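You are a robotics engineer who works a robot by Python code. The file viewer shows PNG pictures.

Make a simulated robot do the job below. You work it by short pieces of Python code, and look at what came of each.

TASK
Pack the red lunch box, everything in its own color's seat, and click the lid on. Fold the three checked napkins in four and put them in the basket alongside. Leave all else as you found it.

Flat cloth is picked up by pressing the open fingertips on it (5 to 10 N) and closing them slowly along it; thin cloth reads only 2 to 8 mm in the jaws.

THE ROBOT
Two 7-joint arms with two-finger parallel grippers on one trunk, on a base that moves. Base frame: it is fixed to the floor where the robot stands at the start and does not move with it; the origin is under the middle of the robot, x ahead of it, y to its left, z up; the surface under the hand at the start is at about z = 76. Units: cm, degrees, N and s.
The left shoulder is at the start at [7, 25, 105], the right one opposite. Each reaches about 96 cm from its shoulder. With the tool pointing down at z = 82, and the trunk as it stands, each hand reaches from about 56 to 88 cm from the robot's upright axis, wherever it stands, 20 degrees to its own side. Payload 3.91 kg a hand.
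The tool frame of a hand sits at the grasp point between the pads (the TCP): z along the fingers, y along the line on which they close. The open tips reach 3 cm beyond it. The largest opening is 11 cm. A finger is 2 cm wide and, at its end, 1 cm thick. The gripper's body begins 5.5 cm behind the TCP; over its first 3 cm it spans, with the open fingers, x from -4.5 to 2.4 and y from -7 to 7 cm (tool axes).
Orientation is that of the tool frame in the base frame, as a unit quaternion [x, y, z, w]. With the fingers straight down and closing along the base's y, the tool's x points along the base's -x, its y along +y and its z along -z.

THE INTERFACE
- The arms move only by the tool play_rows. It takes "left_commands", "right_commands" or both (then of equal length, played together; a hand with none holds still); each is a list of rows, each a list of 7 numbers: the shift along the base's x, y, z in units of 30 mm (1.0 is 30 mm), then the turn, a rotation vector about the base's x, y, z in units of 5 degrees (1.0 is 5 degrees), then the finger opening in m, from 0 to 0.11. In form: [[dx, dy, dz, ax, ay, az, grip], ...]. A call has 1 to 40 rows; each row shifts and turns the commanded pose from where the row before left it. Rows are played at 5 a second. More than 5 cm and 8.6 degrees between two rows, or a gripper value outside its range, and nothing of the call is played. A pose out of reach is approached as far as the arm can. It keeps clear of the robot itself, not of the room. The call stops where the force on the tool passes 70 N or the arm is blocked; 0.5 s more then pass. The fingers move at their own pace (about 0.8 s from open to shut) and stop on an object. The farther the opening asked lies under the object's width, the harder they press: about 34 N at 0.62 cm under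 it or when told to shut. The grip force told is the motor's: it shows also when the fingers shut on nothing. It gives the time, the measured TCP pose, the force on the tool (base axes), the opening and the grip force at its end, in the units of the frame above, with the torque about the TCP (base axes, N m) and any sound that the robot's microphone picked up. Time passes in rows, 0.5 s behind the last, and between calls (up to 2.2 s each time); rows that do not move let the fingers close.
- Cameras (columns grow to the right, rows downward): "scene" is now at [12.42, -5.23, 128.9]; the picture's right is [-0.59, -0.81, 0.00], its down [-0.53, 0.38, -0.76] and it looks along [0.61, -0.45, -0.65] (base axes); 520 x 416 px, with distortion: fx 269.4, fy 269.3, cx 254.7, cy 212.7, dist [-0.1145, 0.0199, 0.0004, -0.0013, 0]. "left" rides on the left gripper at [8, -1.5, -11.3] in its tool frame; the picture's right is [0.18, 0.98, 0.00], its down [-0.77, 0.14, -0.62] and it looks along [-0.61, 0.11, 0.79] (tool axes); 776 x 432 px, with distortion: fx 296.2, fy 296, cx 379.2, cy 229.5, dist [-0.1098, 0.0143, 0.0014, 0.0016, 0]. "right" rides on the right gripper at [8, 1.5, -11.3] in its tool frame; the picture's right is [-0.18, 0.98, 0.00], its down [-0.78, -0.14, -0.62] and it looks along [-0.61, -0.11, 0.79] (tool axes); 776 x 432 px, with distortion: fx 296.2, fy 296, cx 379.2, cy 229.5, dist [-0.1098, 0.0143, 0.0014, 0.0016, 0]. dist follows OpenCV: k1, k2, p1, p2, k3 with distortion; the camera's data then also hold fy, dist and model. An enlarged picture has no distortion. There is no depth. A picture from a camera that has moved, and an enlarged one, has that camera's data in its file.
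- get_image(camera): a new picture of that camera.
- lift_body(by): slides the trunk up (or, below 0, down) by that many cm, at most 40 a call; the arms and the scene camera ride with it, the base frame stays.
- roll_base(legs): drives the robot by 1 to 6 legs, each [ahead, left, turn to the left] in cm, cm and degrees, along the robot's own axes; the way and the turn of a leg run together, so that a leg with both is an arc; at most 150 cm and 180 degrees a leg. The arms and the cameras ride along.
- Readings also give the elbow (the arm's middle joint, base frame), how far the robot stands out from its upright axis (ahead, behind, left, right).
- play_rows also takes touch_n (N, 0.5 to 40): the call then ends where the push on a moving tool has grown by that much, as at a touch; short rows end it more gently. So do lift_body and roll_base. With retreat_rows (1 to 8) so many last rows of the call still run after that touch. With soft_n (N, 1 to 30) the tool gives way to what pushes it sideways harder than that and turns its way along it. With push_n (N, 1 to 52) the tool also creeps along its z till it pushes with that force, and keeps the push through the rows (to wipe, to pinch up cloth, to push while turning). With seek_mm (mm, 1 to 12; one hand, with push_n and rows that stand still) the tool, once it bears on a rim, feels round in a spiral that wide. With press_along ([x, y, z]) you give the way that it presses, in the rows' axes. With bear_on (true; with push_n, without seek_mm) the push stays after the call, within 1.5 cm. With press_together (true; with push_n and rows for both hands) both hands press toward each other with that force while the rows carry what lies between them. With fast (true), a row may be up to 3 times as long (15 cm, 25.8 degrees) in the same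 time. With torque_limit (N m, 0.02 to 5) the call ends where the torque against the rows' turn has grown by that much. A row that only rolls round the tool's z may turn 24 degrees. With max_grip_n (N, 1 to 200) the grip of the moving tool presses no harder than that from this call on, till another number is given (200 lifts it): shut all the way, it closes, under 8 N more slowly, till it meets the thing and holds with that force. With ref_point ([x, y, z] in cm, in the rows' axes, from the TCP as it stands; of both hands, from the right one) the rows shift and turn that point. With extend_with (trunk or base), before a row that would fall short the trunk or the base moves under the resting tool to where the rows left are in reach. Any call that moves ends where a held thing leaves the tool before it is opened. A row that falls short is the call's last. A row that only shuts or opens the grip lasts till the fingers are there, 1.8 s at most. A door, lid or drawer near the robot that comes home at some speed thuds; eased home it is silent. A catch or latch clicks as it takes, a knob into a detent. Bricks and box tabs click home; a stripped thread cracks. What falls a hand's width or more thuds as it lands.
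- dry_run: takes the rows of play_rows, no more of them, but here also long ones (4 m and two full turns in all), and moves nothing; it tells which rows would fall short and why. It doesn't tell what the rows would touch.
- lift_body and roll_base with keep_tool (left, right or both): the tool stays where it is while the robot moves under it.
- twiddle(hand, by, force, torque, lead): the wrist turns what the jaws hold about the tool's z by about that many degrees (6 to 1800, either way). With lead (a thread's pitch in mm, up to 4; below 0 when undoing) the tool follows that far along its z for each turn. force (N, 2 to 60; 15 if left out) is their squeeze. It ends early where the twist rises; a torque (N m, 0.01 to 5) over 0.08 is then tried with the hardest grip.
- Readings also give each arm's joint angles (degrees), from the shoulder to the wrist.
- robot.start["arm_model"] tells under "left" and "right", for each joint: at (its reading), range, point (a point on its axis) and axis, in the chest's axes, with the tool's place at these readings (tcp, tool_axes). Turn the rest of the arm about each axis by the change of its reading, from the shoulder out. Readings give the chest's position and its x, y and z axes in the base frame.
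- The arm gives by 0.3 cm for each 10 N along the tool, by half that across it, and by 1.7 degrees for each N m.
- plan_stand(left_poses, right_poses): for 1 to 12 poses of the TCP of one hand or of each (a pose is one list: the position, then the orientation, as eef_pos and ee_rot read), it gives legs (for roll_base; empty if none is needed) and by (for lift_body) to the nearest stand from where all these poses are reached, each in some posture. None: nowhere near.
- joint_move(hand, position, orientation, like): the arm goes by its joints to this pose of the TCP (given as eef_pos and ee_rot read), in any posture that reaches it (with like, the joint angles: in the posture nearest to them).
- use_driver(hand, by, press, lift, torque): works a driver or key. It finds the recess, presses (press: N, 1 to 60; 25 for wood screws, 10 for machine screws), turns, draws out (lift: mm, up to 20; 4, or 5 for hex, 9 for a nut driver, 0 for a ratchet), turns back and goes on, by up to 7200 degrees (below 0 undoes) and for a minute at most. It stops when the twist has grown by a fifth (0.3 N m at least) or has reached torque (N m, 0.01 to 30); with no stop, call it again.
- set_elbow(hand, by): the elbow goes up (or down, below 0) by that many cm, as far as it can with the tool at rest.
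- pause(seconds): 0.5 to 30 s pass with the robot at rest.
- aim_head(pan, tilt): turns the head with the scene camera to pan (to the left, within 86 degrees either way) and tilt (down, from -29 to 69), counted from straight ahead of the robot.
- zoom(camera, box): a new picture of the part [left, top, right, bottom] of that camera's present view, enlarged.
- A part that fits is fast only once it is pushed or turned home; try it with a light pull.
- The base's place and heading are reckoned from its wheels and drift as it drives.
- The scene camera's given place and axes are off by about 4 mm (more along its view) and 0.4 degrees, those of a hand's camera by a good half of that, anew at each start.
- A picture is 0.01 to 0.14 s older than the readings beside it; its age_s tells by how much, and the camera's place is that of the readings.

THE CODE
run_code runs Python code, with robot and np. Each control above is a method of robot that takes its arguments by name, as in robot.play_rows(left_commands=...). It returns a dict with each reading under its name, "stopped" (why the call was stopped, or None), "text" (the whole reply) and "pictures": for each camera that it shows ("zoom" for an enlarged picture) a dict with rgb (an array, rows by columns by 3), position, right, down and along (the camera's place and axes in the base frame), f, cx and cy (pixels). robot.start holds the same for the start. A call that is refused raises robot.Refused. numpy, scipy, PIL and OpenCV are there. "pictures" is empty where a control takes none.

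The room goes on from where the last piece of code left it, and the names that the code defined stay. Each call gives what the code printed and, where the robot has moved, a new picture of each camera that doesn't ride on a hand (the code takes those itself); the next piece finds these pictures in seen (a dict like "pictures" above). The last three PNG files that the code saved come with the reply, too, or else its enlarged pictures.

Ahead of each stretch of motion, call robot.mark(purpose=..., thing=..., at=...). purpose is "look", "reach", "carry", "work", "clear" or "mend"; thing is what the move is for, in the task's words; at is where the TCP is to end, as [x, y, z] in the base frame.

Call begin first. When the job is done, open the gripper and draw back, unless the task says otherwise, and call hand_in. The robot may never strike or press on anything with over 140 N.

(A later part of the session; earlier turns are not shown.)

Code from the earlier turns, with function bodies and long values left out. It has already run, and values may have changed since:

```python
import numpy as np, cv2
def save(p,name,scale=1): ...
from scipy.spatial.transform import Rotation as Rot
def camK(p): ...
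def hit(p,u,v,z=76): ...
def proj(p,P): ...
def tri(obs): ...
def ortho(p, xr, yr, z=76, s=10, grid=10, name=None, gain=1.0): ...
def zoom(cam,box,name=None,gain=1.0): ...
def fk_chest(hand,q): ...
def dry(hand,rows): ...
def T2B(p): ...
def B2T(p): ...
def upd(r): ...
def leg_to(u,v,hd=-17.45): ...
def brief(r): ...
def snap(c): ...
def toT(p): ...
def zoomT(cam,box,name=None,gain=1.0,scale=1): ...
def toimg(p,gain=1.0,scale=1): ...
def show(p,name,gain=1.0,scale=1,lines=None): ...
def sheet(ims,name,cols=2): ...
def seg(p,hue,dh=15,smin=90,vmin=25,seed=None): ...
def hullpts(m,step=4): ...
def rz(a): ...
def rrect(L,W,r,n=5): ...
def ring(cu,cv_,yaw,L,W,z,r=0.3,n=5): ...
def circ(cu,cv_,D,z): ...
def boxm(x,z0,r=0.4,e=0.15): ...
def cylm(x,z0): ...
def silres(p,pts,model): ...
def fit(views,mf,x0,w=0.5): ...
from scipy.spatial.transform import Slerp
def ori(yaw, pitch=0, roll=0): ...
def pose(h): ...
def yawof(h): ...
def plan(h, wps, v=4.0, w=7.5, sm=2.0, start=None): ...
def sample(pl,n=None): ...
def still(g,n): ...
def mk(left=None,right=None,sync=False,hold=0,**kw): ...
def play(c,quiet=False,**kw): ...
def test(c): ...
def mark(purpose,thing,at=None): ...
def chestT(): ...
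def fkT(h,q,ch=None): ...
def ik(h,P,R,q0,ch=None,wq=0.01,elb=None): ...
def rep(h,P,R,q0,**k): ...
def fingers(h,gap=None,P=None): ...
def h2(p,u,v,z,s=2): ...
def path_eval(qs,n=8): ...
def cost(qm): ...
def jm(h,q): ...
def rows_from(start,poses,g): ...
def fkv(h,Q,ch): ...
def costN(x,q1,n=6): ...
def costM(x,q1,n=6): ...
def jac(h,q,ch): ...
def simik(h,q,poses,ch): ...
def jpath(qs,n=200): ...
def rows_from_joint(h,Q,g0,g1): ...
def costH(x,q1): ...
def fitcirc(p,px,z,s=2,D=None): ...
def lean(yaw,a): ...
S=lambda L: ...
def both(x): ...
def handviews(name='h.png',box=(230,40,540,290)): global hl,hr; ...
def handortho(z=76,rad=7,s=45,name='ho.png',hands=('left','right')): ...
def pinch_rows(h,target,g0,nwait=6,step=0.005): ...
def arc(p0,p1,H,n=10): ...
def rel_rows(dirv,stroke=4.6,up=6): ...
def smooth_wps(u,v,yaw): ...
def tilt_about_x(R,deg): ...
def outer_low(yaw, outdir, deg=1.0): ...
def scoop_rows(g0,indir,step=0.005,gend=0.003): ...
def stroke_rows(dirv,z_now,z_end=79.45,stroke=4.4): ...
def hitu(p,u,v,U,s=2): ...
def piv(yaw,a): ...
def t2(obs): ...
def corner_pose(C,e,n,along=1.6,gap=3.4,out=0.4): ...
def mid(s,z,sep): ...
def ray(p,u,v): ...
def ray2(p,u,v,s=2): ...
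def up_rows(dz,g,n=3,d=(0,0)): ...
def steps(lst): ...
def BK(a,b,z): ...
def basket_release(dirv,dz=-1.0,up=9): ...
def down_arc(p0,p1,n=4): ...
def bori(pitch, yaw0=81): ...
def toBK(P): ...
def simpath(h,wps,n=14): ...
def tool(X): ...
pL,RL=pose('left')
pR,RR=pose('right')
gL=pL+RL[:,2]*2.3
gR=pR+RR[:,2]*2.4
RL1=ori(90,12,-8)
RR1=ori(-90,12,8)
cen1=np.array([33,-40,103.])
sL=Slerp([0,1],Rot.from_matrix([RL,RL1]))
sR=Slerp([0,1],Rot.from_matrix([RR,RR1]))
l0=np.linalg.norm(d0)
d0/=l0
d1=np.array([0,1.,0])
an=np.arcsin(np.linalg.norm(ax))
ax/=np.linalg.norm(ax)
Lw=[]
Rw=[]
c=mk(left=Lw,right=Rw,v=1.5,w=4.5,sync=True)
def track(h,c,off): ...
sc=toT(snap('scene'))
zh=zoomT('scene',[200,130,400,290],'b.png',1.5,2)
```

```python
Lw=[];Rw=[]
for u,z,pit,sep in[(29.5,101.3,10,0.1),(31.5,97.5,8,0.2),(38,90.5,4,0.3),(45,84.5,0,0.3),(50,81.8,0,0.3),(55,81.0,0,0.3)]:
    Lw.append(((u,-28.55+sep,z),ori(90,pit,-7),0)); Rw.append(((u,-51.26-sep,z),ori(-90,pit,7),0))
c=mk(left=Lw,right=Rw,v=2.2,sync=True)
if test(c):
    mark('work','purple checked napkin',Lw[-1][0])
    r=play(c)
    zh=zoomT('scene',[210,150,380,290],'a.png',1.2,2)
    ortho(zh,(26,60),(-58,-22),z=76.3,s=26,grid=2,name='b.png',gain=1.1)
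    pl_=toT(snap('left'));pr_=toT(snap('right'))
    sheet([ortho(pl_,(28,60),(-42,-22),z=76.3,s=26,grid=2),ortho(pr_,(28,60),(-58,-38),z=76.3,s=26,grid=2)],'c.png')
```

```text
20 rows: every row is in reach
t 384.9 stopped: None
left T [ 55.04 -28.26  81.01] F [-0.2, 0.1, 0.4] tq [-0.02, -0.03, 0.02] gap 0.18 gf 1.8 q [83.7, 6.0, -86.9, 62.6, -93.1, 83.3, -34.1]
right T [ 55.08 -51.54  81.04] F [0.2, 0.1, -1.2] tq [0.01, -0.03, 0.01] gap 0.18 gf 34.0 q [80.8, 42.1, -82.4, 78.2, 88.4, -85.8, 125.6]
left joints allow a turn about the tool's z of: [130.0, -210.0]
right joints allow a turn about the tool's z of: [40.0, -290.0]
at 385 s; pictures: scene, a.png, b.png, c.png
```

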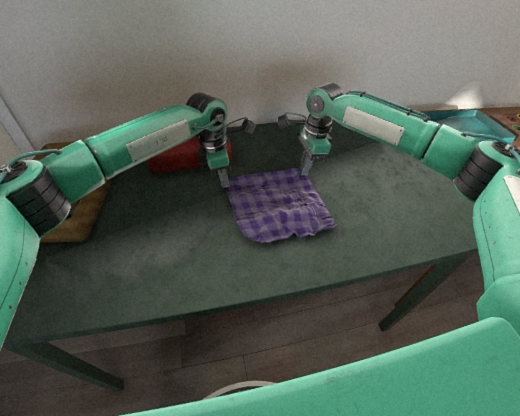

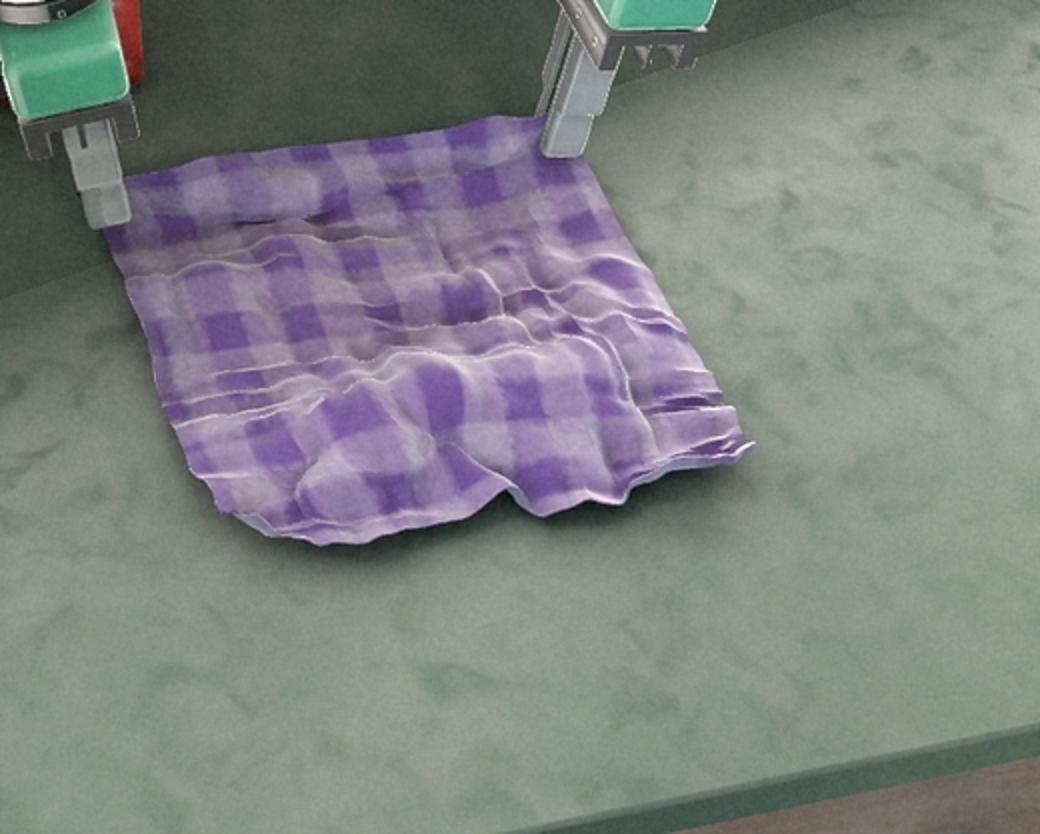

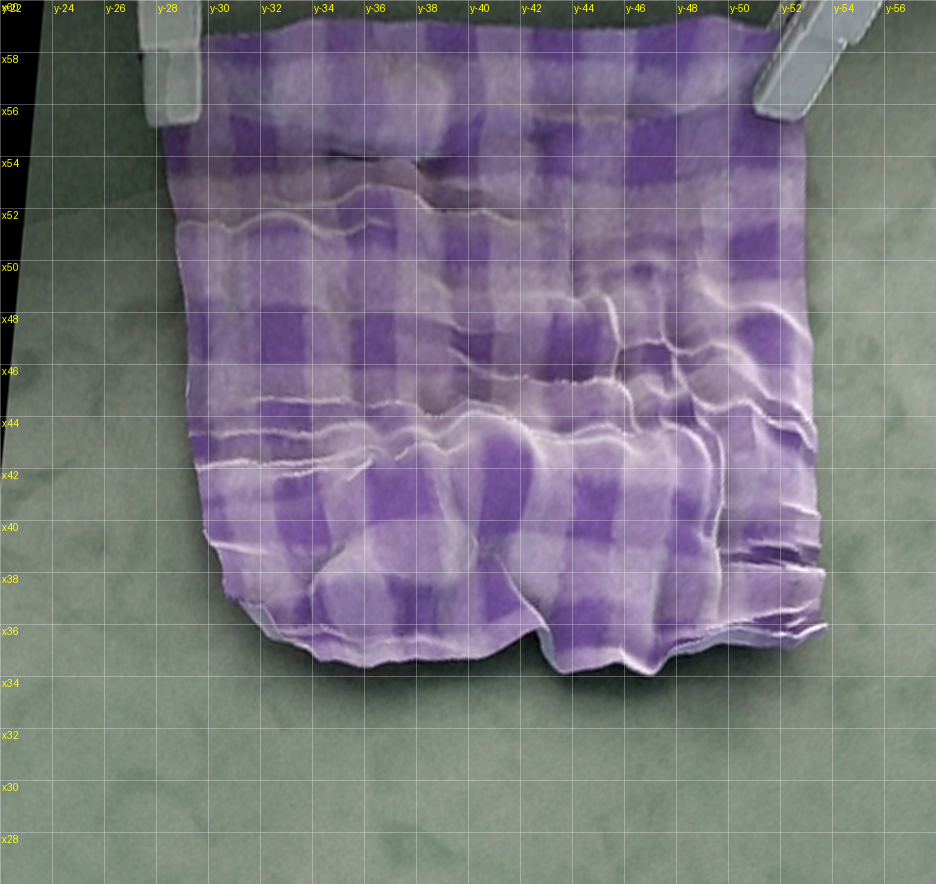

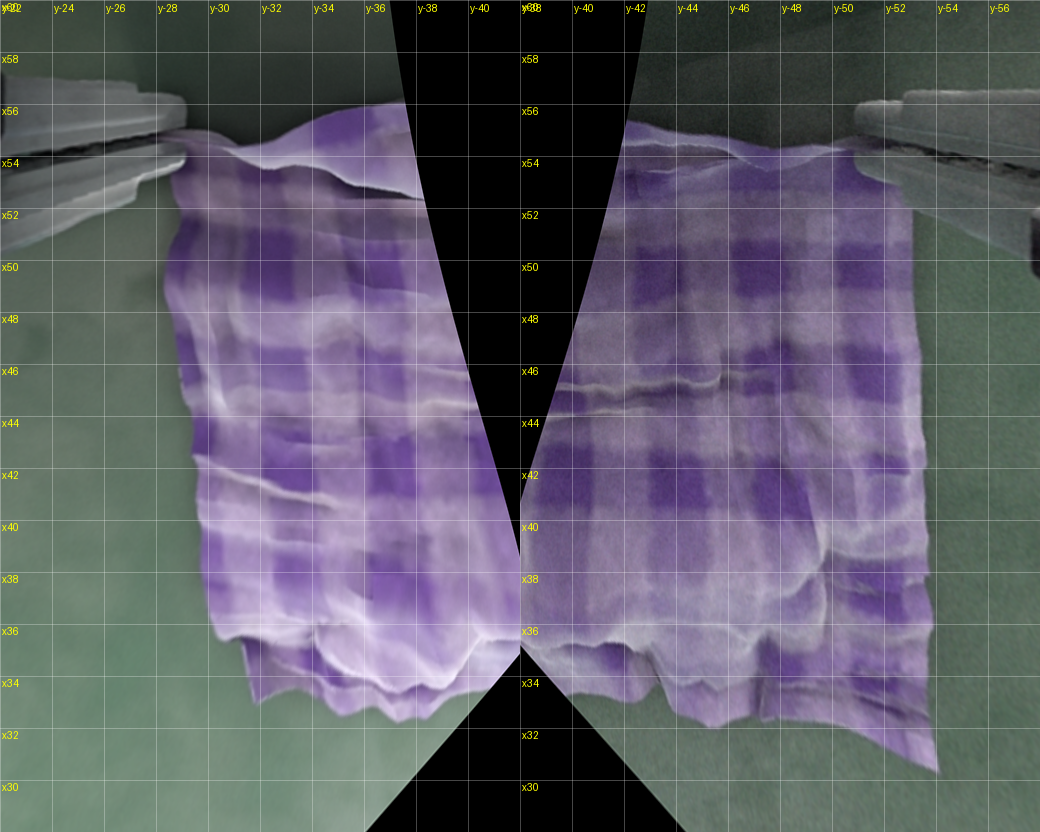

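```python
mark('clear','purple checked napkin',[59.5,-28.3,85])
L=[(0.5,-0.3,0),(0.6,-0.4,0),(0.2,-0.1,0.012),(0.7,0,0.022),(0.9,-0.1,0.026),(0.9,-0.25,0.026),(0.6,-0.25,0.026),(0.1,1.2,0.028),(-0.3,2.4,0.03),(-1.0,2.4,0.03)]
R_=steps([(s,0,z,g) for s,z,g in L])
play({'left_commands':R_,'right_commands':R_})
zh=zoomT('scene',[210,150,380,290],'a.png',1.2,2)
ortho(zh,(28,62),(-58,-22),z=76.3,s=26,grid=2,name='b.png',gain=1.1)
pl_=toT(snap('left'));pr_=toT(snap('right'))
sheet([ortho(pl_,(30,62),(-42,-22),z=76.3,s=26,grid=2),ortho(pr_,(30,62),(-58,-38),z=76.3,s=26,grid=2)],'c.png')
```

```text
t 387.3 stopped: None
left T [ 58.22 -28.23  85.63] F [-0.3, 0.0, 0.4] tq [0.0, -0.05, 0.01] gap 3.04 gf 0.0 q [87.4, 2.6, -84.9, 53.5, -90.7, 86.7, -39.6]
right T [ 58.2  -51.58  85.58] F [0.4, -0.8, -1.1] tq [0.13, 0.04, 0.01] gap 2.86 gf 0.0 q [85.5, 38.3, -82.2, 70.5, 90.7, -89.5, 122.1]
left joints allow a turn about the tool's z of: [130.0, -210.0]
right joints allow a turn about the tool's z of: [50.0, -290.0]
at 387 s; pictures: scene, a.png, b.png, c.png
```

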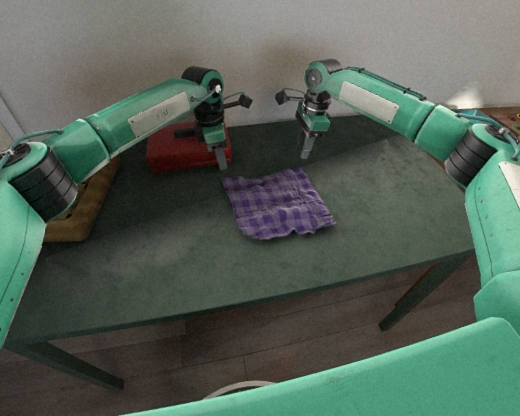

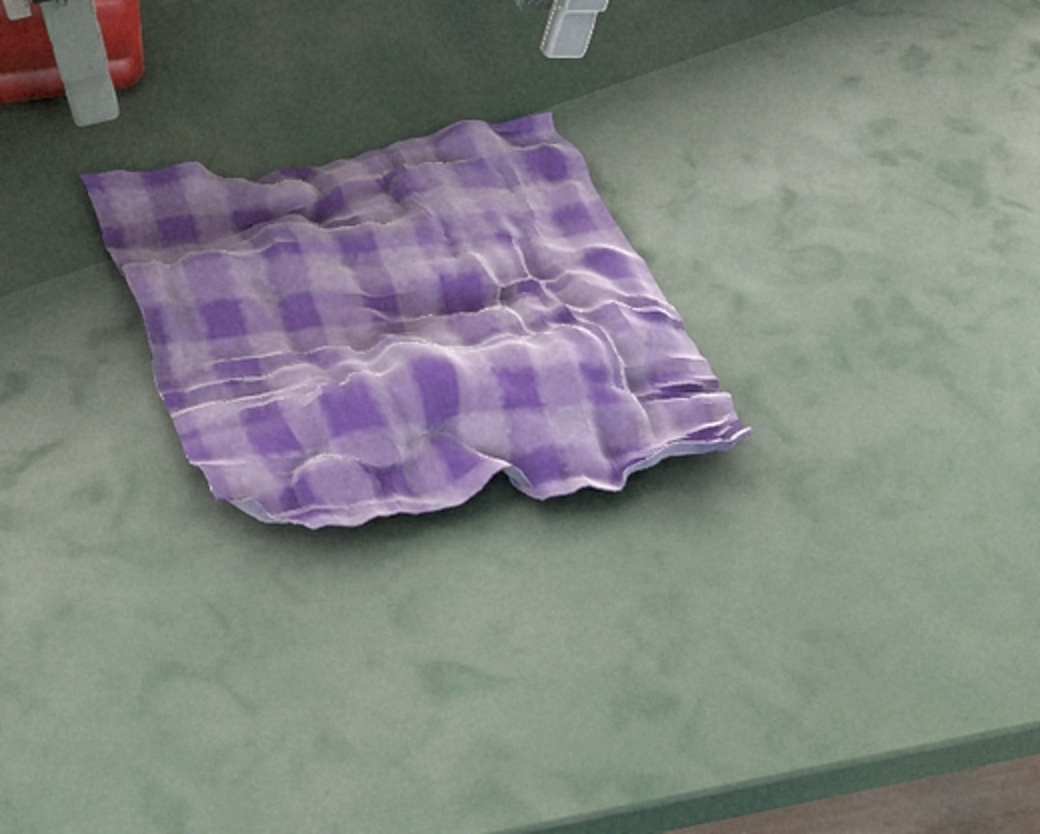

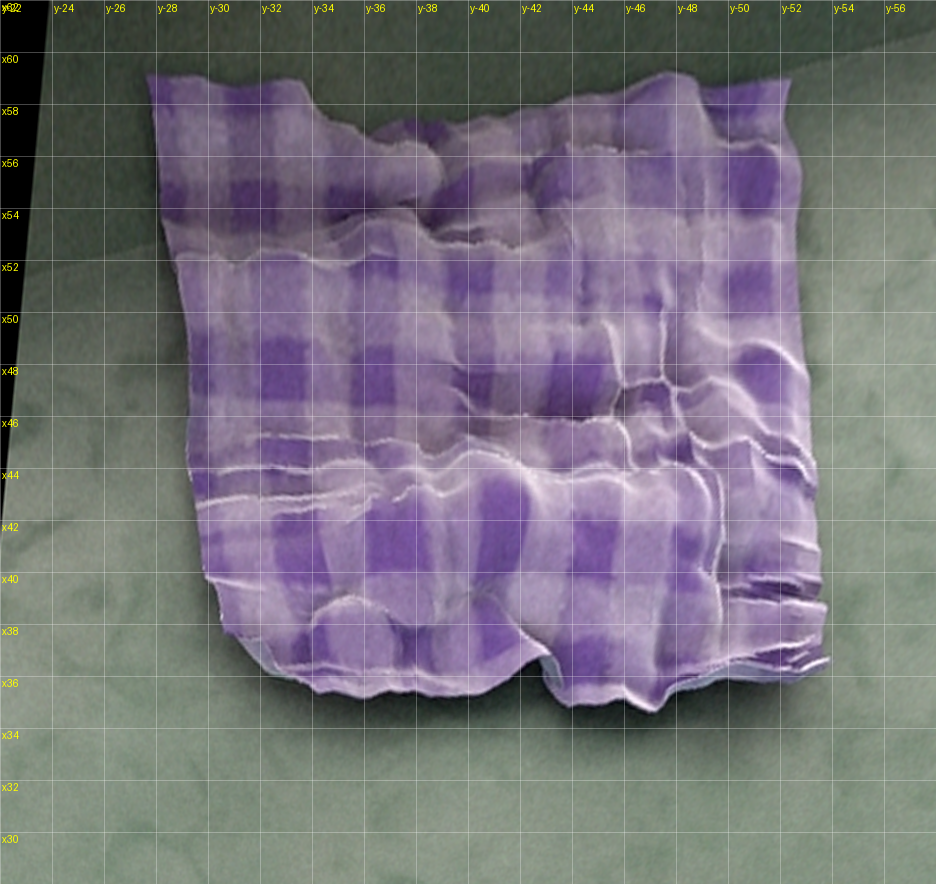

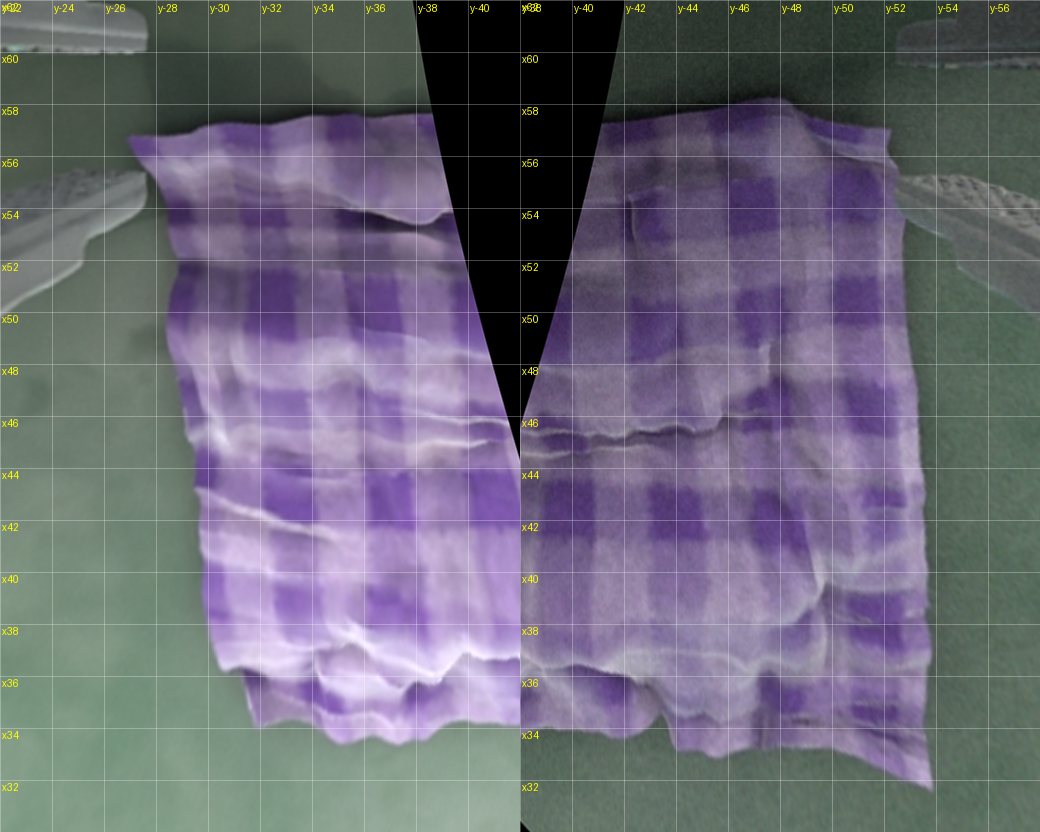

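```python
mark('reach','purple checked napkin',[36.8,-32.6,83.5])
c=mk(left=[((46,-29,87),ori(90,0,-4),0.034),((36.8,-32.4,84),ori(90),0.034)],right=[((47,-52.5,87.5),ori(0),0.034),((35.4,-51.6,84),ori(90),0.034)],v=3,w=8.4,sm=1.5,sync=True)
print('cams',np.linalg.norm(track('left',c,(8,-1.5,-11.3))-track('right',c,(8,1.5,-11.3)),axis=1).round(1))
print('cam-body',np.linalg.norm(track('left',c,(8,-1.5,-11.3))-track('right',c,(0,0,-11.3)),axis=1).round(1))
test(c)
```

```text
cams [10.2 10.2 10.5 11.  11.6 12.4 13.3 14.2 15.2 16.2 17.2 18.  18.7 19.2
 19.6 19.9 20.1 20.1 20.  19.9 19.8 19.8 19.7]
cam-body [18.3 18.2 18.1 18.  17.7 17.5 17.3 17.1 16.9 16.7 16.6 16.3 15.9 15.4
 14.8 14.3 13.7 13.1 12.6 12.1 11.8 11.6 11.6]
23 rows: every row is in reach
at 387 s; pictures: scene
```

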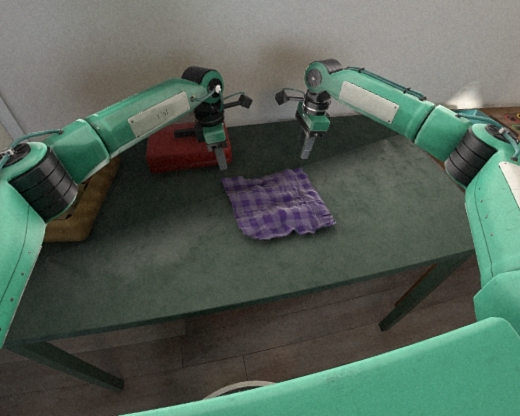

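```python
play(c,quiet=True)
zl=zoomT('left',[280,40,500,240],'a.png',0.8,1.5)
zr=zoomT('right',[280,40,500,240],'b.png',0.9,1.5)
handortho(77.5,6,50)
```

```text
at 392 s; pictures: scene, a.png, b.png, ho.png
```

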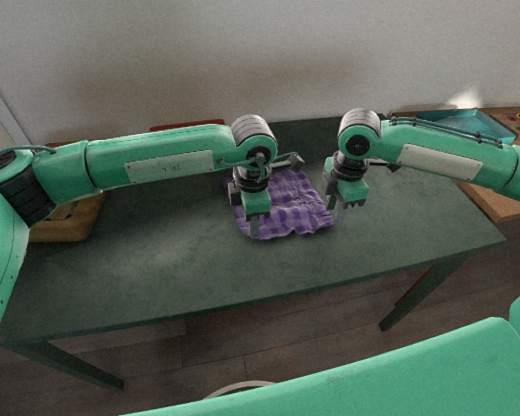

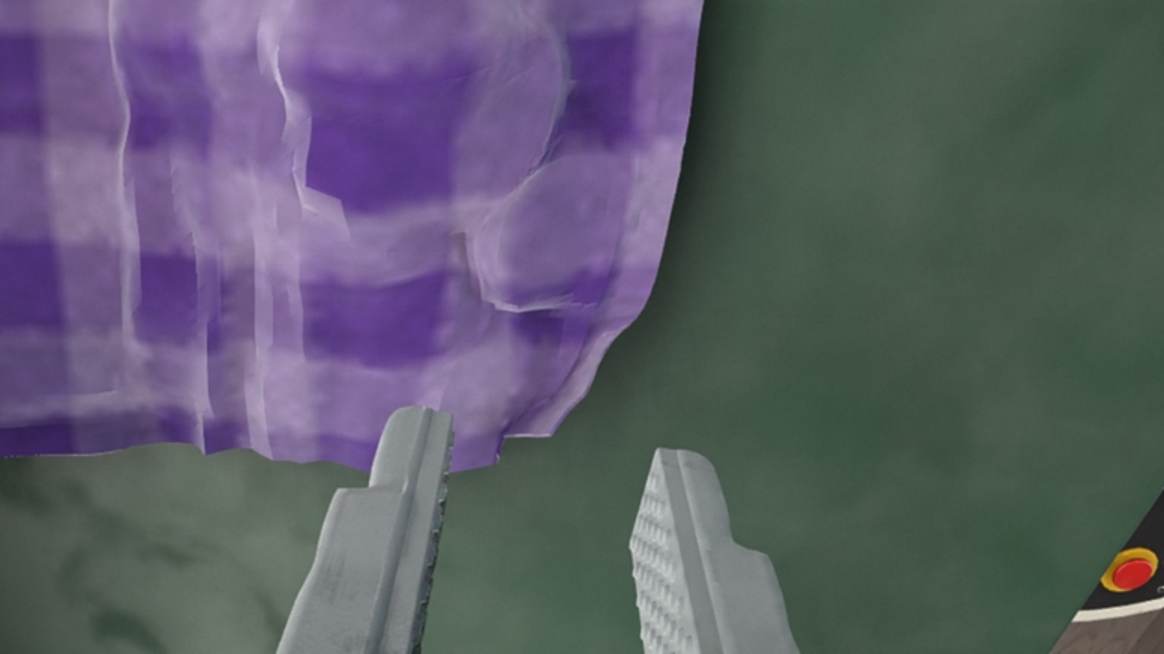

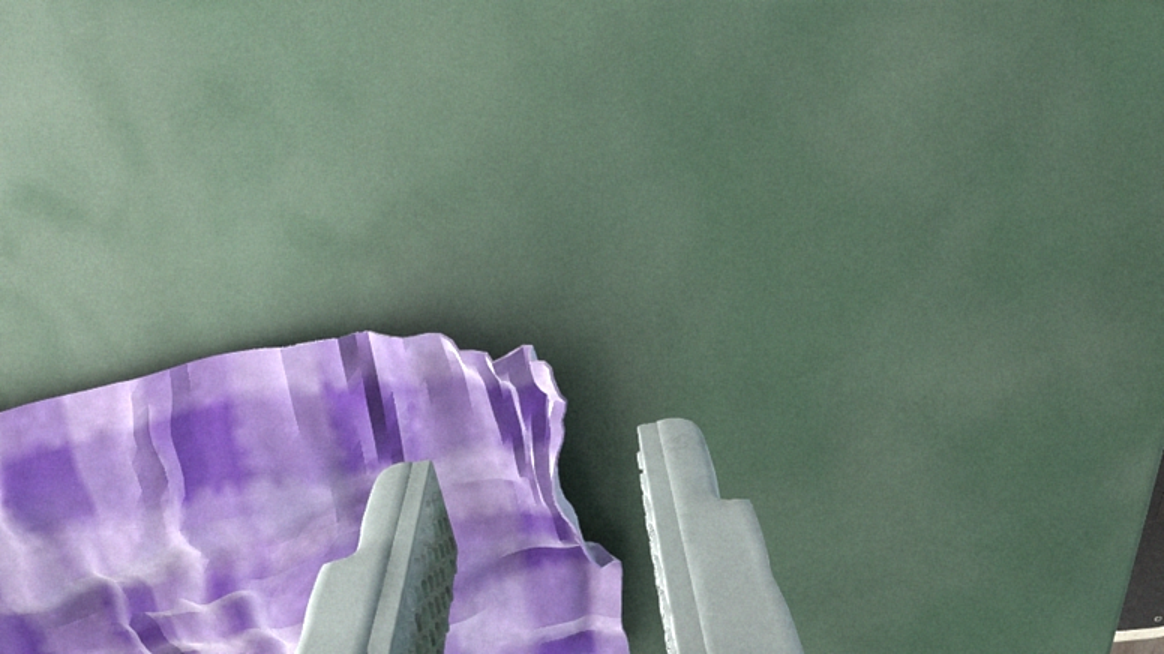

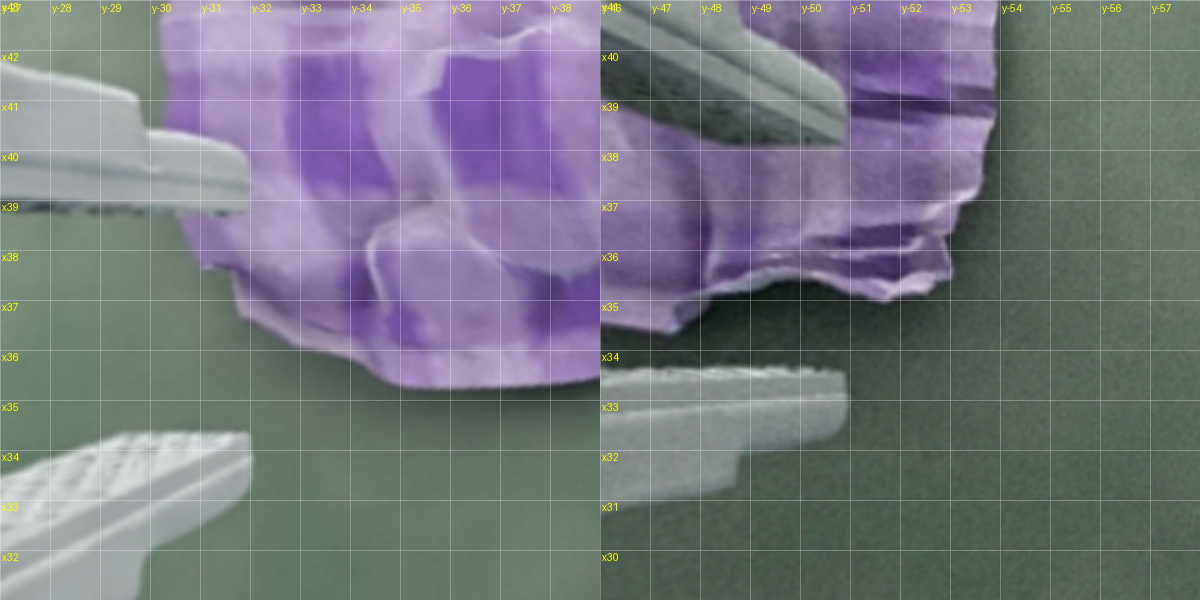

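```python
cl=np.array([36.5,-33.0]);cr=np.array([35.45,-51.45]); g=0.028
c=mk(left=[((*cl,80.6),outer_low(84,(-1,0),0.8),g,1.7),((*cl,79.45),None,None,0.7)],right=[((*cr,80.6),outer_low(90,(-1,0),0.8),g,1.7),((*cr,79.45),None,None,0.7)],sm=1.0,sync=True)
if test(c):
    play(c,quiet=True)
    zl0=zoomT('left',[280,70,500,270]); zr0=zoomT('right',[280,70,500,270]); sheet([toimg(zl0,0.8),toimg(zr0,0.9)],'a.png')
    mark('work','purple checked napkin',[37.8,-33.1,79.2])
    c={'left_commands':still(g,3)+scoop_rows(g,(0.995,-0.1))+still(0,1),'right_commands':still(g,3)+scoop_rows(g,(1,0))+still(0,1)}
    play(c,push_n=6)
    handviews('h.png',(230,40,540,290))
```

```text
5 rows: every row is in reach
t 396.3 stopped: None
left T [ 37.7  -33.1   79.17] F [-1.7, 0.8, 6.2] tq [0.0, -0.04, 0.01] gap 0.21 gf 29.9 q [83.7, 5.7, -92.6, 91.2, -97.4, 86.7, -9.9]
right T [ 36.66 -51.43  79.14] F [-1.1, -0.8, 5.4] tq [0.0, 0.0, 0.01] gap 0.18 gf 33.8 q [78.9, 58.9, -87.2, 116.3, 81.3, -85.9, -32.5]
left joints allow a turn about the tool's z of: [160.0, -190.0]
right joints allow a turn about the tool's z of: [200.0, -140.0]
at 396 s; pictures: scene, a.png, h.png
```

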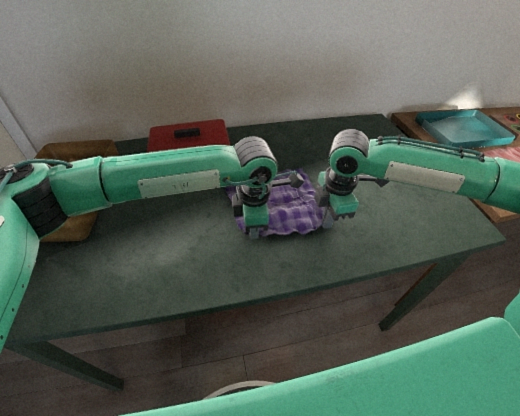

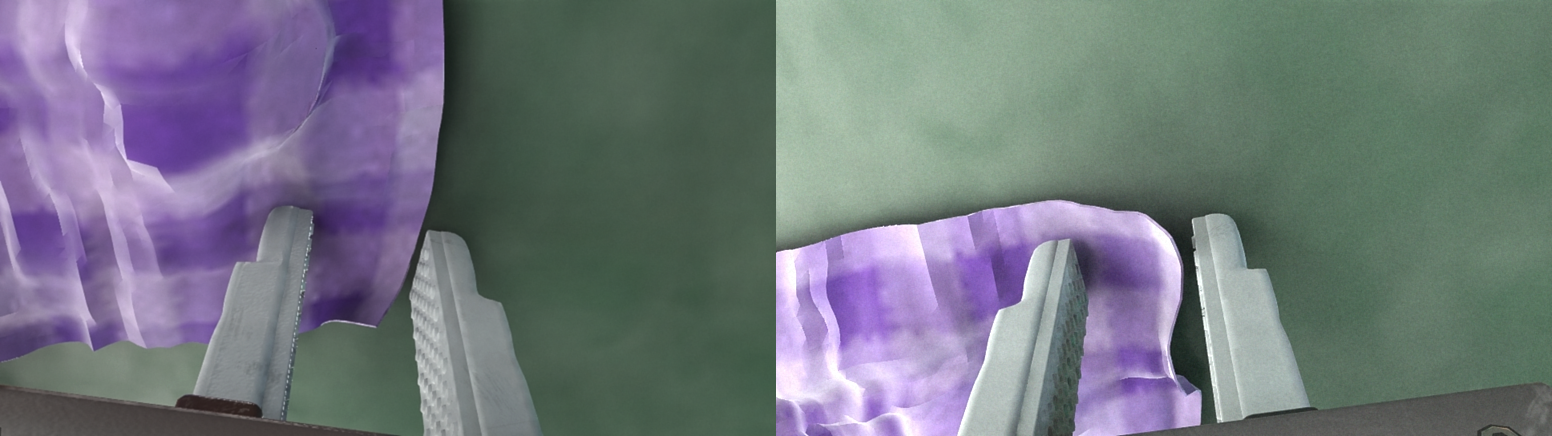

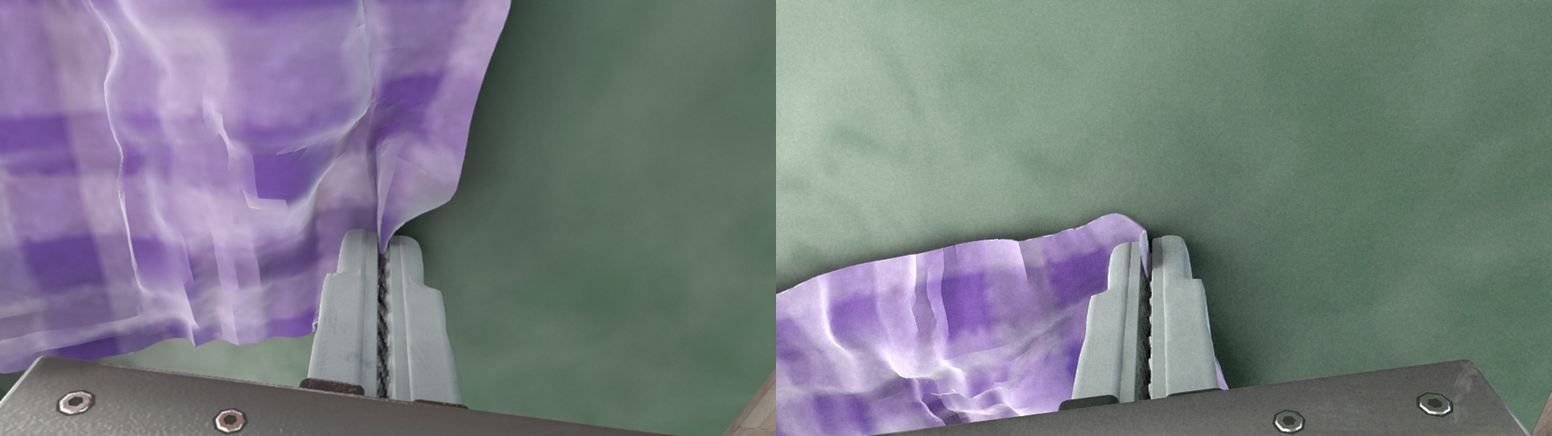

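```python
pl=pose('left')[0];pr=pose('right')[0]
Le=np.array([54.0,-29.4,81.3]);Re=np.array([54.0,-50.7,81.3])
al=arc(pl,Le,6.8);ar=arc(pr,Re,6.8)
wl=[];wr=[]
for i in range(6):
    s=min(1,(i+1)/4); a=al[i][0].copy(); b=ar[i][0].copy()
    a[1]=pl[1]+(-29.7-pl[1])*s; b[1]=pr[1]+(-51.0-pr[1])*s
    wl.append((a,ori(84+6*s),0)); wr.append((b,ori(90),0))
c=mk(left=wl,right=wr,v=1.8,sync=True)
if test(c):
    mark('work','purple checked napkin',Le)
    play(c)
    zh=zoomT('scene',[210,135,360,260],'a.png',1.3,2)
    pl_=toT(snap('left'));pr_=toT(snap('right'))
    sheet([ortho(pl_,(38,64),(-40,-18),z=77,s=28,grid=2),ortho(pr_,(38,64),(-60,-38),z=77,s=28,grid=2)],'b.png')
```

```text
11 rows: every row is in reach
t 398.9 stopped: None
left T [ 48.39 -29.75  86.83] F [-1.4, -3.2, 0.3] tq [-0.1, -0.03, -0.01] gap 0.21 gf 30.2 q [89.5, 6.3, -87.5, 75.0, -90.9, 91.9, -21.5]
right T [ 48.07 -50.85  86.76] F [1.1, 3.0, -1.0] tq [0.12, -0.03, 0.02] gap 0.18 gf 33.6 q [86.5, 47.7, -83.6, 95.1, 87.9, -93.9, -43.0]
left joints allow a turn about the tool's z of: [150.0, -190.0]
right joints allow a turn about the tool's z of: [210.0, -120.0]
at 399 s; pictures: scene, a.png, b.png
```

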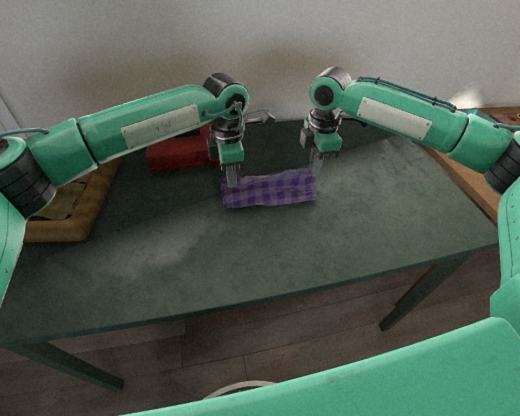

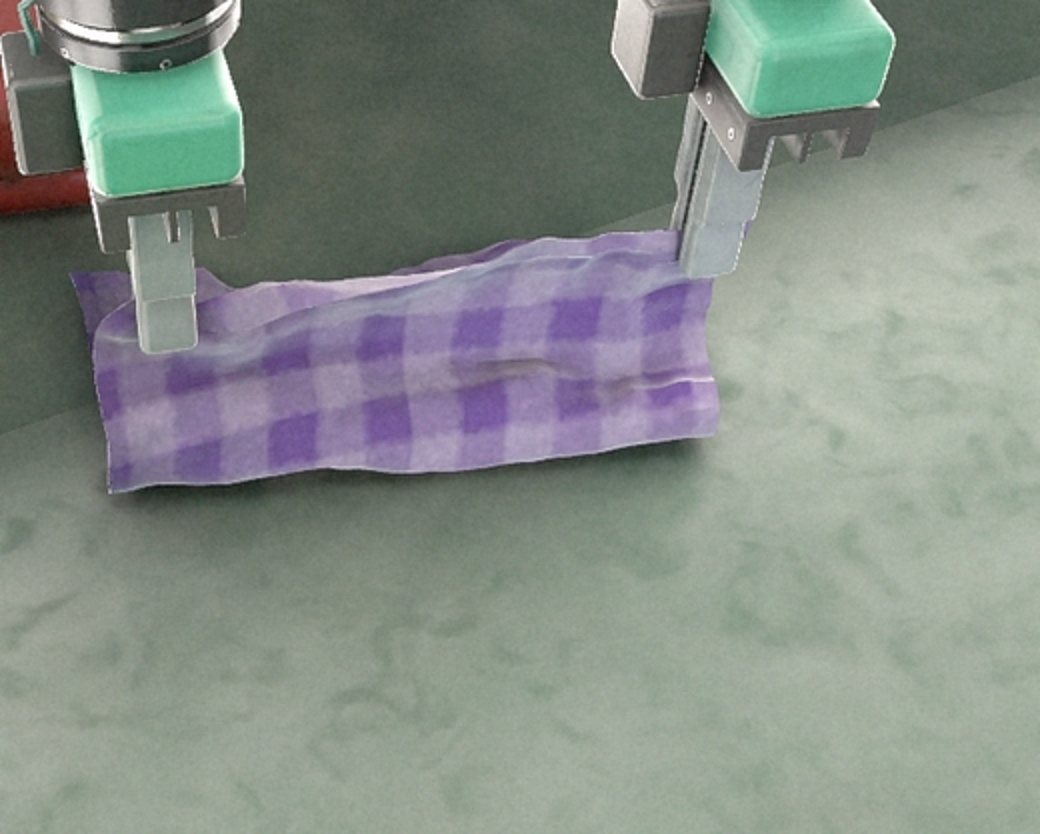

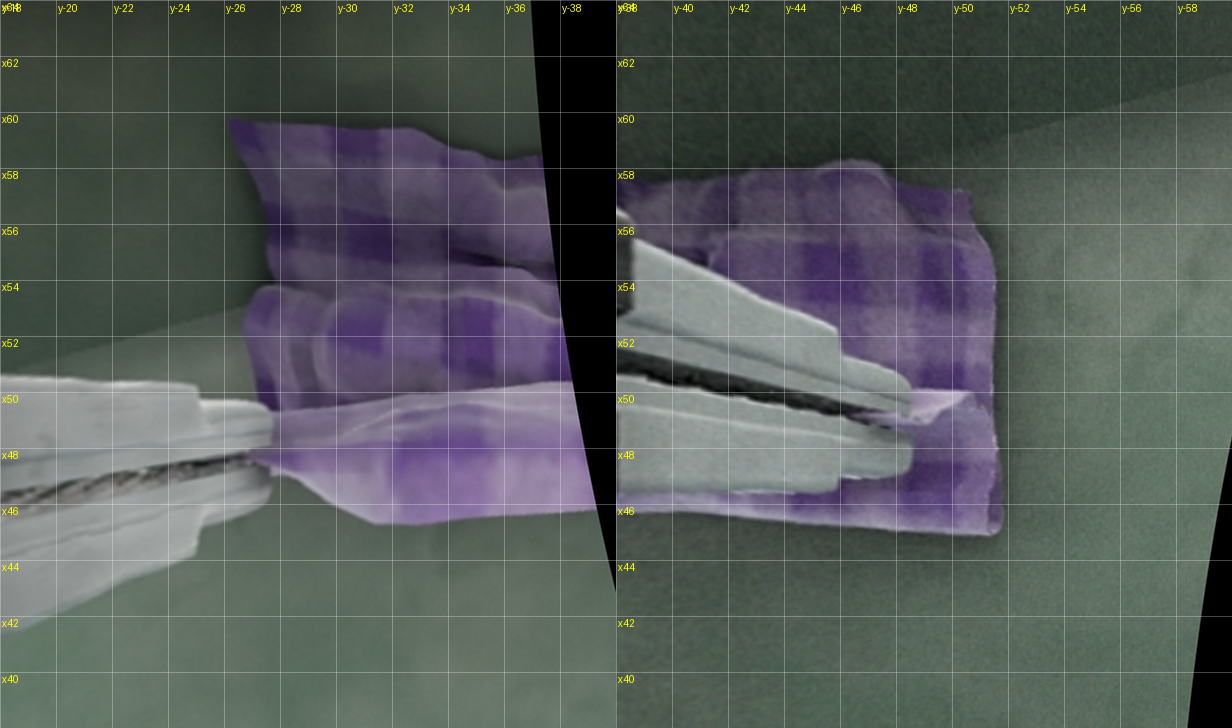

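```python
pl=pose('left')[0];pr=pose('right')[0]
Le=np.array([55.7,-28.8,81.4]);Re=np.array([54.1,-49.75,81.4])
c=mk(left=[(q,85.6,0) for q in down_arc(pl,Le)],right=[(q,85.6,0) for q in down_arc(pr,Re)],v=1.8,sync=True)
if test(c):
    play(c)
    zh=zoomT('scene',[210,135,360,260],'a.png',1.3,2)
    pl_=toT(snap('left'));pr_=toT(snap('right'))
    sheet([ortho(pl_,(42,64),(-40,-18),z=77.3,s=30,grid=2,gain=1.2),ortho(pr_,(42,64),(-60,-38),z=77.3,s=30,grid=2,gain=1.2)],'b.png')
    handviews('h.png',(200,40,600,290))
```

```text
8 rows: every row is in reach
t 400.8 stopped: None
left T [ 55.77 -28.77  81.39] F [-1.2, -2.4, 0.5] tq [-0.07, -0.03, 0.0] gap 0.21 gf 29.3 q [85.9, 1.3, -89.8, 56.7, -93.7, 87.5, -38.9]
right T [ 54.09 -49.78  81.45] F [0.7, 2.4, -1.4] tq [0.05, -0.06, 0.03] gap 0.18 gf 34.1 q [83.2, 40.1, -85.7, 81.5, 84.3, -88.9, -44.7]
left joints allow a turn about the tool's z of: [130.0, -210.0]
right joints allow a turn about the tool's z of: [220.0, -120.0]
at 401 s; pictures: scene, a.png, b.png, h.png
```

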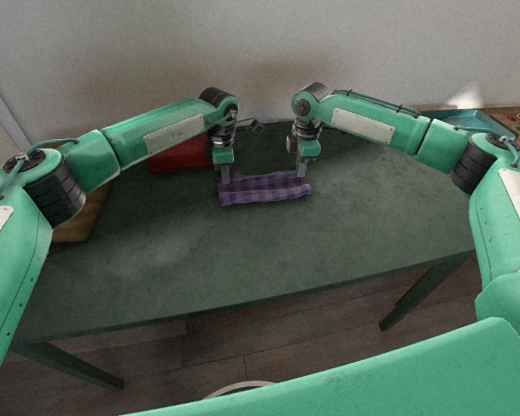

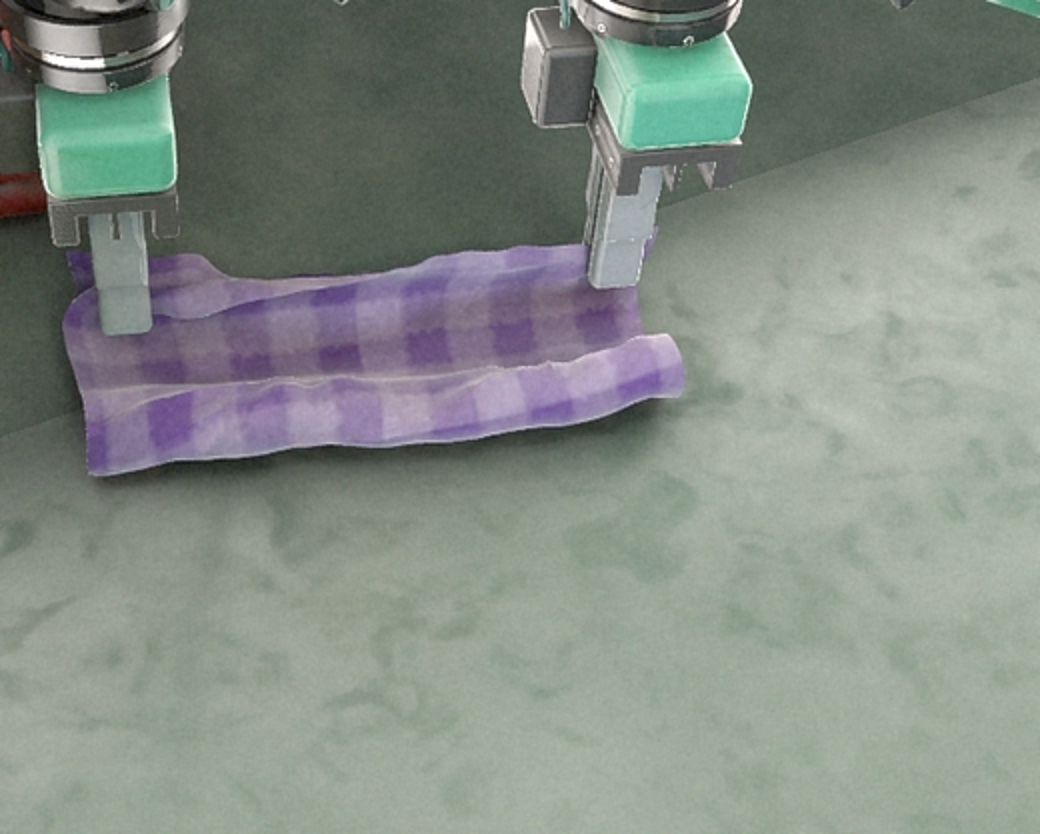

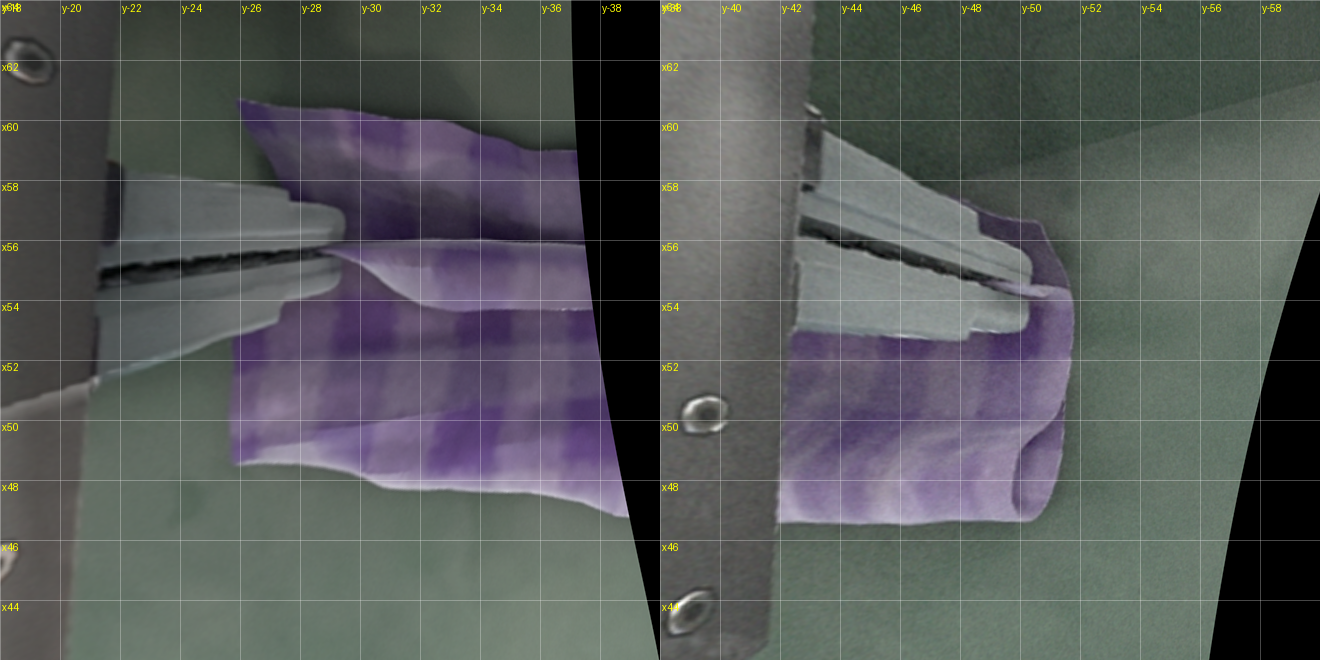

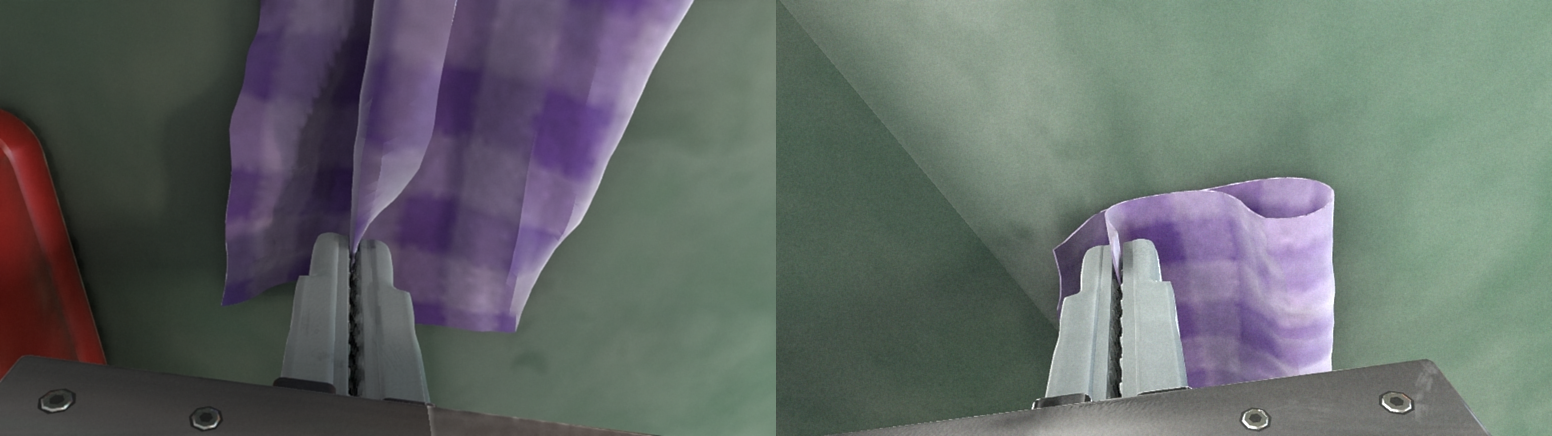

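```python
d=np.array([0.994,-0.11])
mark('clear','purple checked napkin',[61,-29.3,86])
sl=steps([(0.55,-0.15,-0.1,0),(0.6,-0.15,-0.1,0)])+stroke_rows(d,81.2,79.5,4.4)[:6]
sr=steps([(-0.1,0.05,-0.1,0),(-0.1,0.05,-0.1,0)])+stroke_rows(d,81.25,79.5,4.4)[:6]
play({'left_commands':sl+up_rows(6,0.03),'right_commands':sr+up_rows(6,0.03)})
zh=zoomT('scene',[205,140,345,245],'a.png',1.4,2)
pl_=toT(snap('left'));pr_=toT(snap('right'))
sheet([ortho(pl_,(42,64),(-40,-18),z=77.3,s=30,grid=2,gain=1.2),ortho(pr_,(42,64),(-60,-38),z=77.3,s=30,grid=2,gain=1.2)],'b.png')
handviews('h.png',(250,30,650,280))
```

```text
t 404.4 stopped: None
left T [ 61.05 -29.38  85.84] F [-0.2, 0.1, 0.2] tq [-0.01, -0.04, 0.0] gap 3.12 gf 0.2 q [89.5, -7.7, -88.4, 35.3, -91.8, 90.5, -51.5]
right T [ 58.07 -50.27  85.82] F [-0.1, 0.1, -1.1] tq [-0.01, -0.02, 0.02] gap 3.07 gf 0.0 q [86.8, 35.9, -84.3, 71.9, 85.8, -92.4, -50.2]
left joints allow a turn about the tool's z of: [120.0, -220.0]
right joints allow a turn about the tool's z of: [220.0, -120.0]
at 404 s; pictures: scene, a.png, b.png, h.png
```

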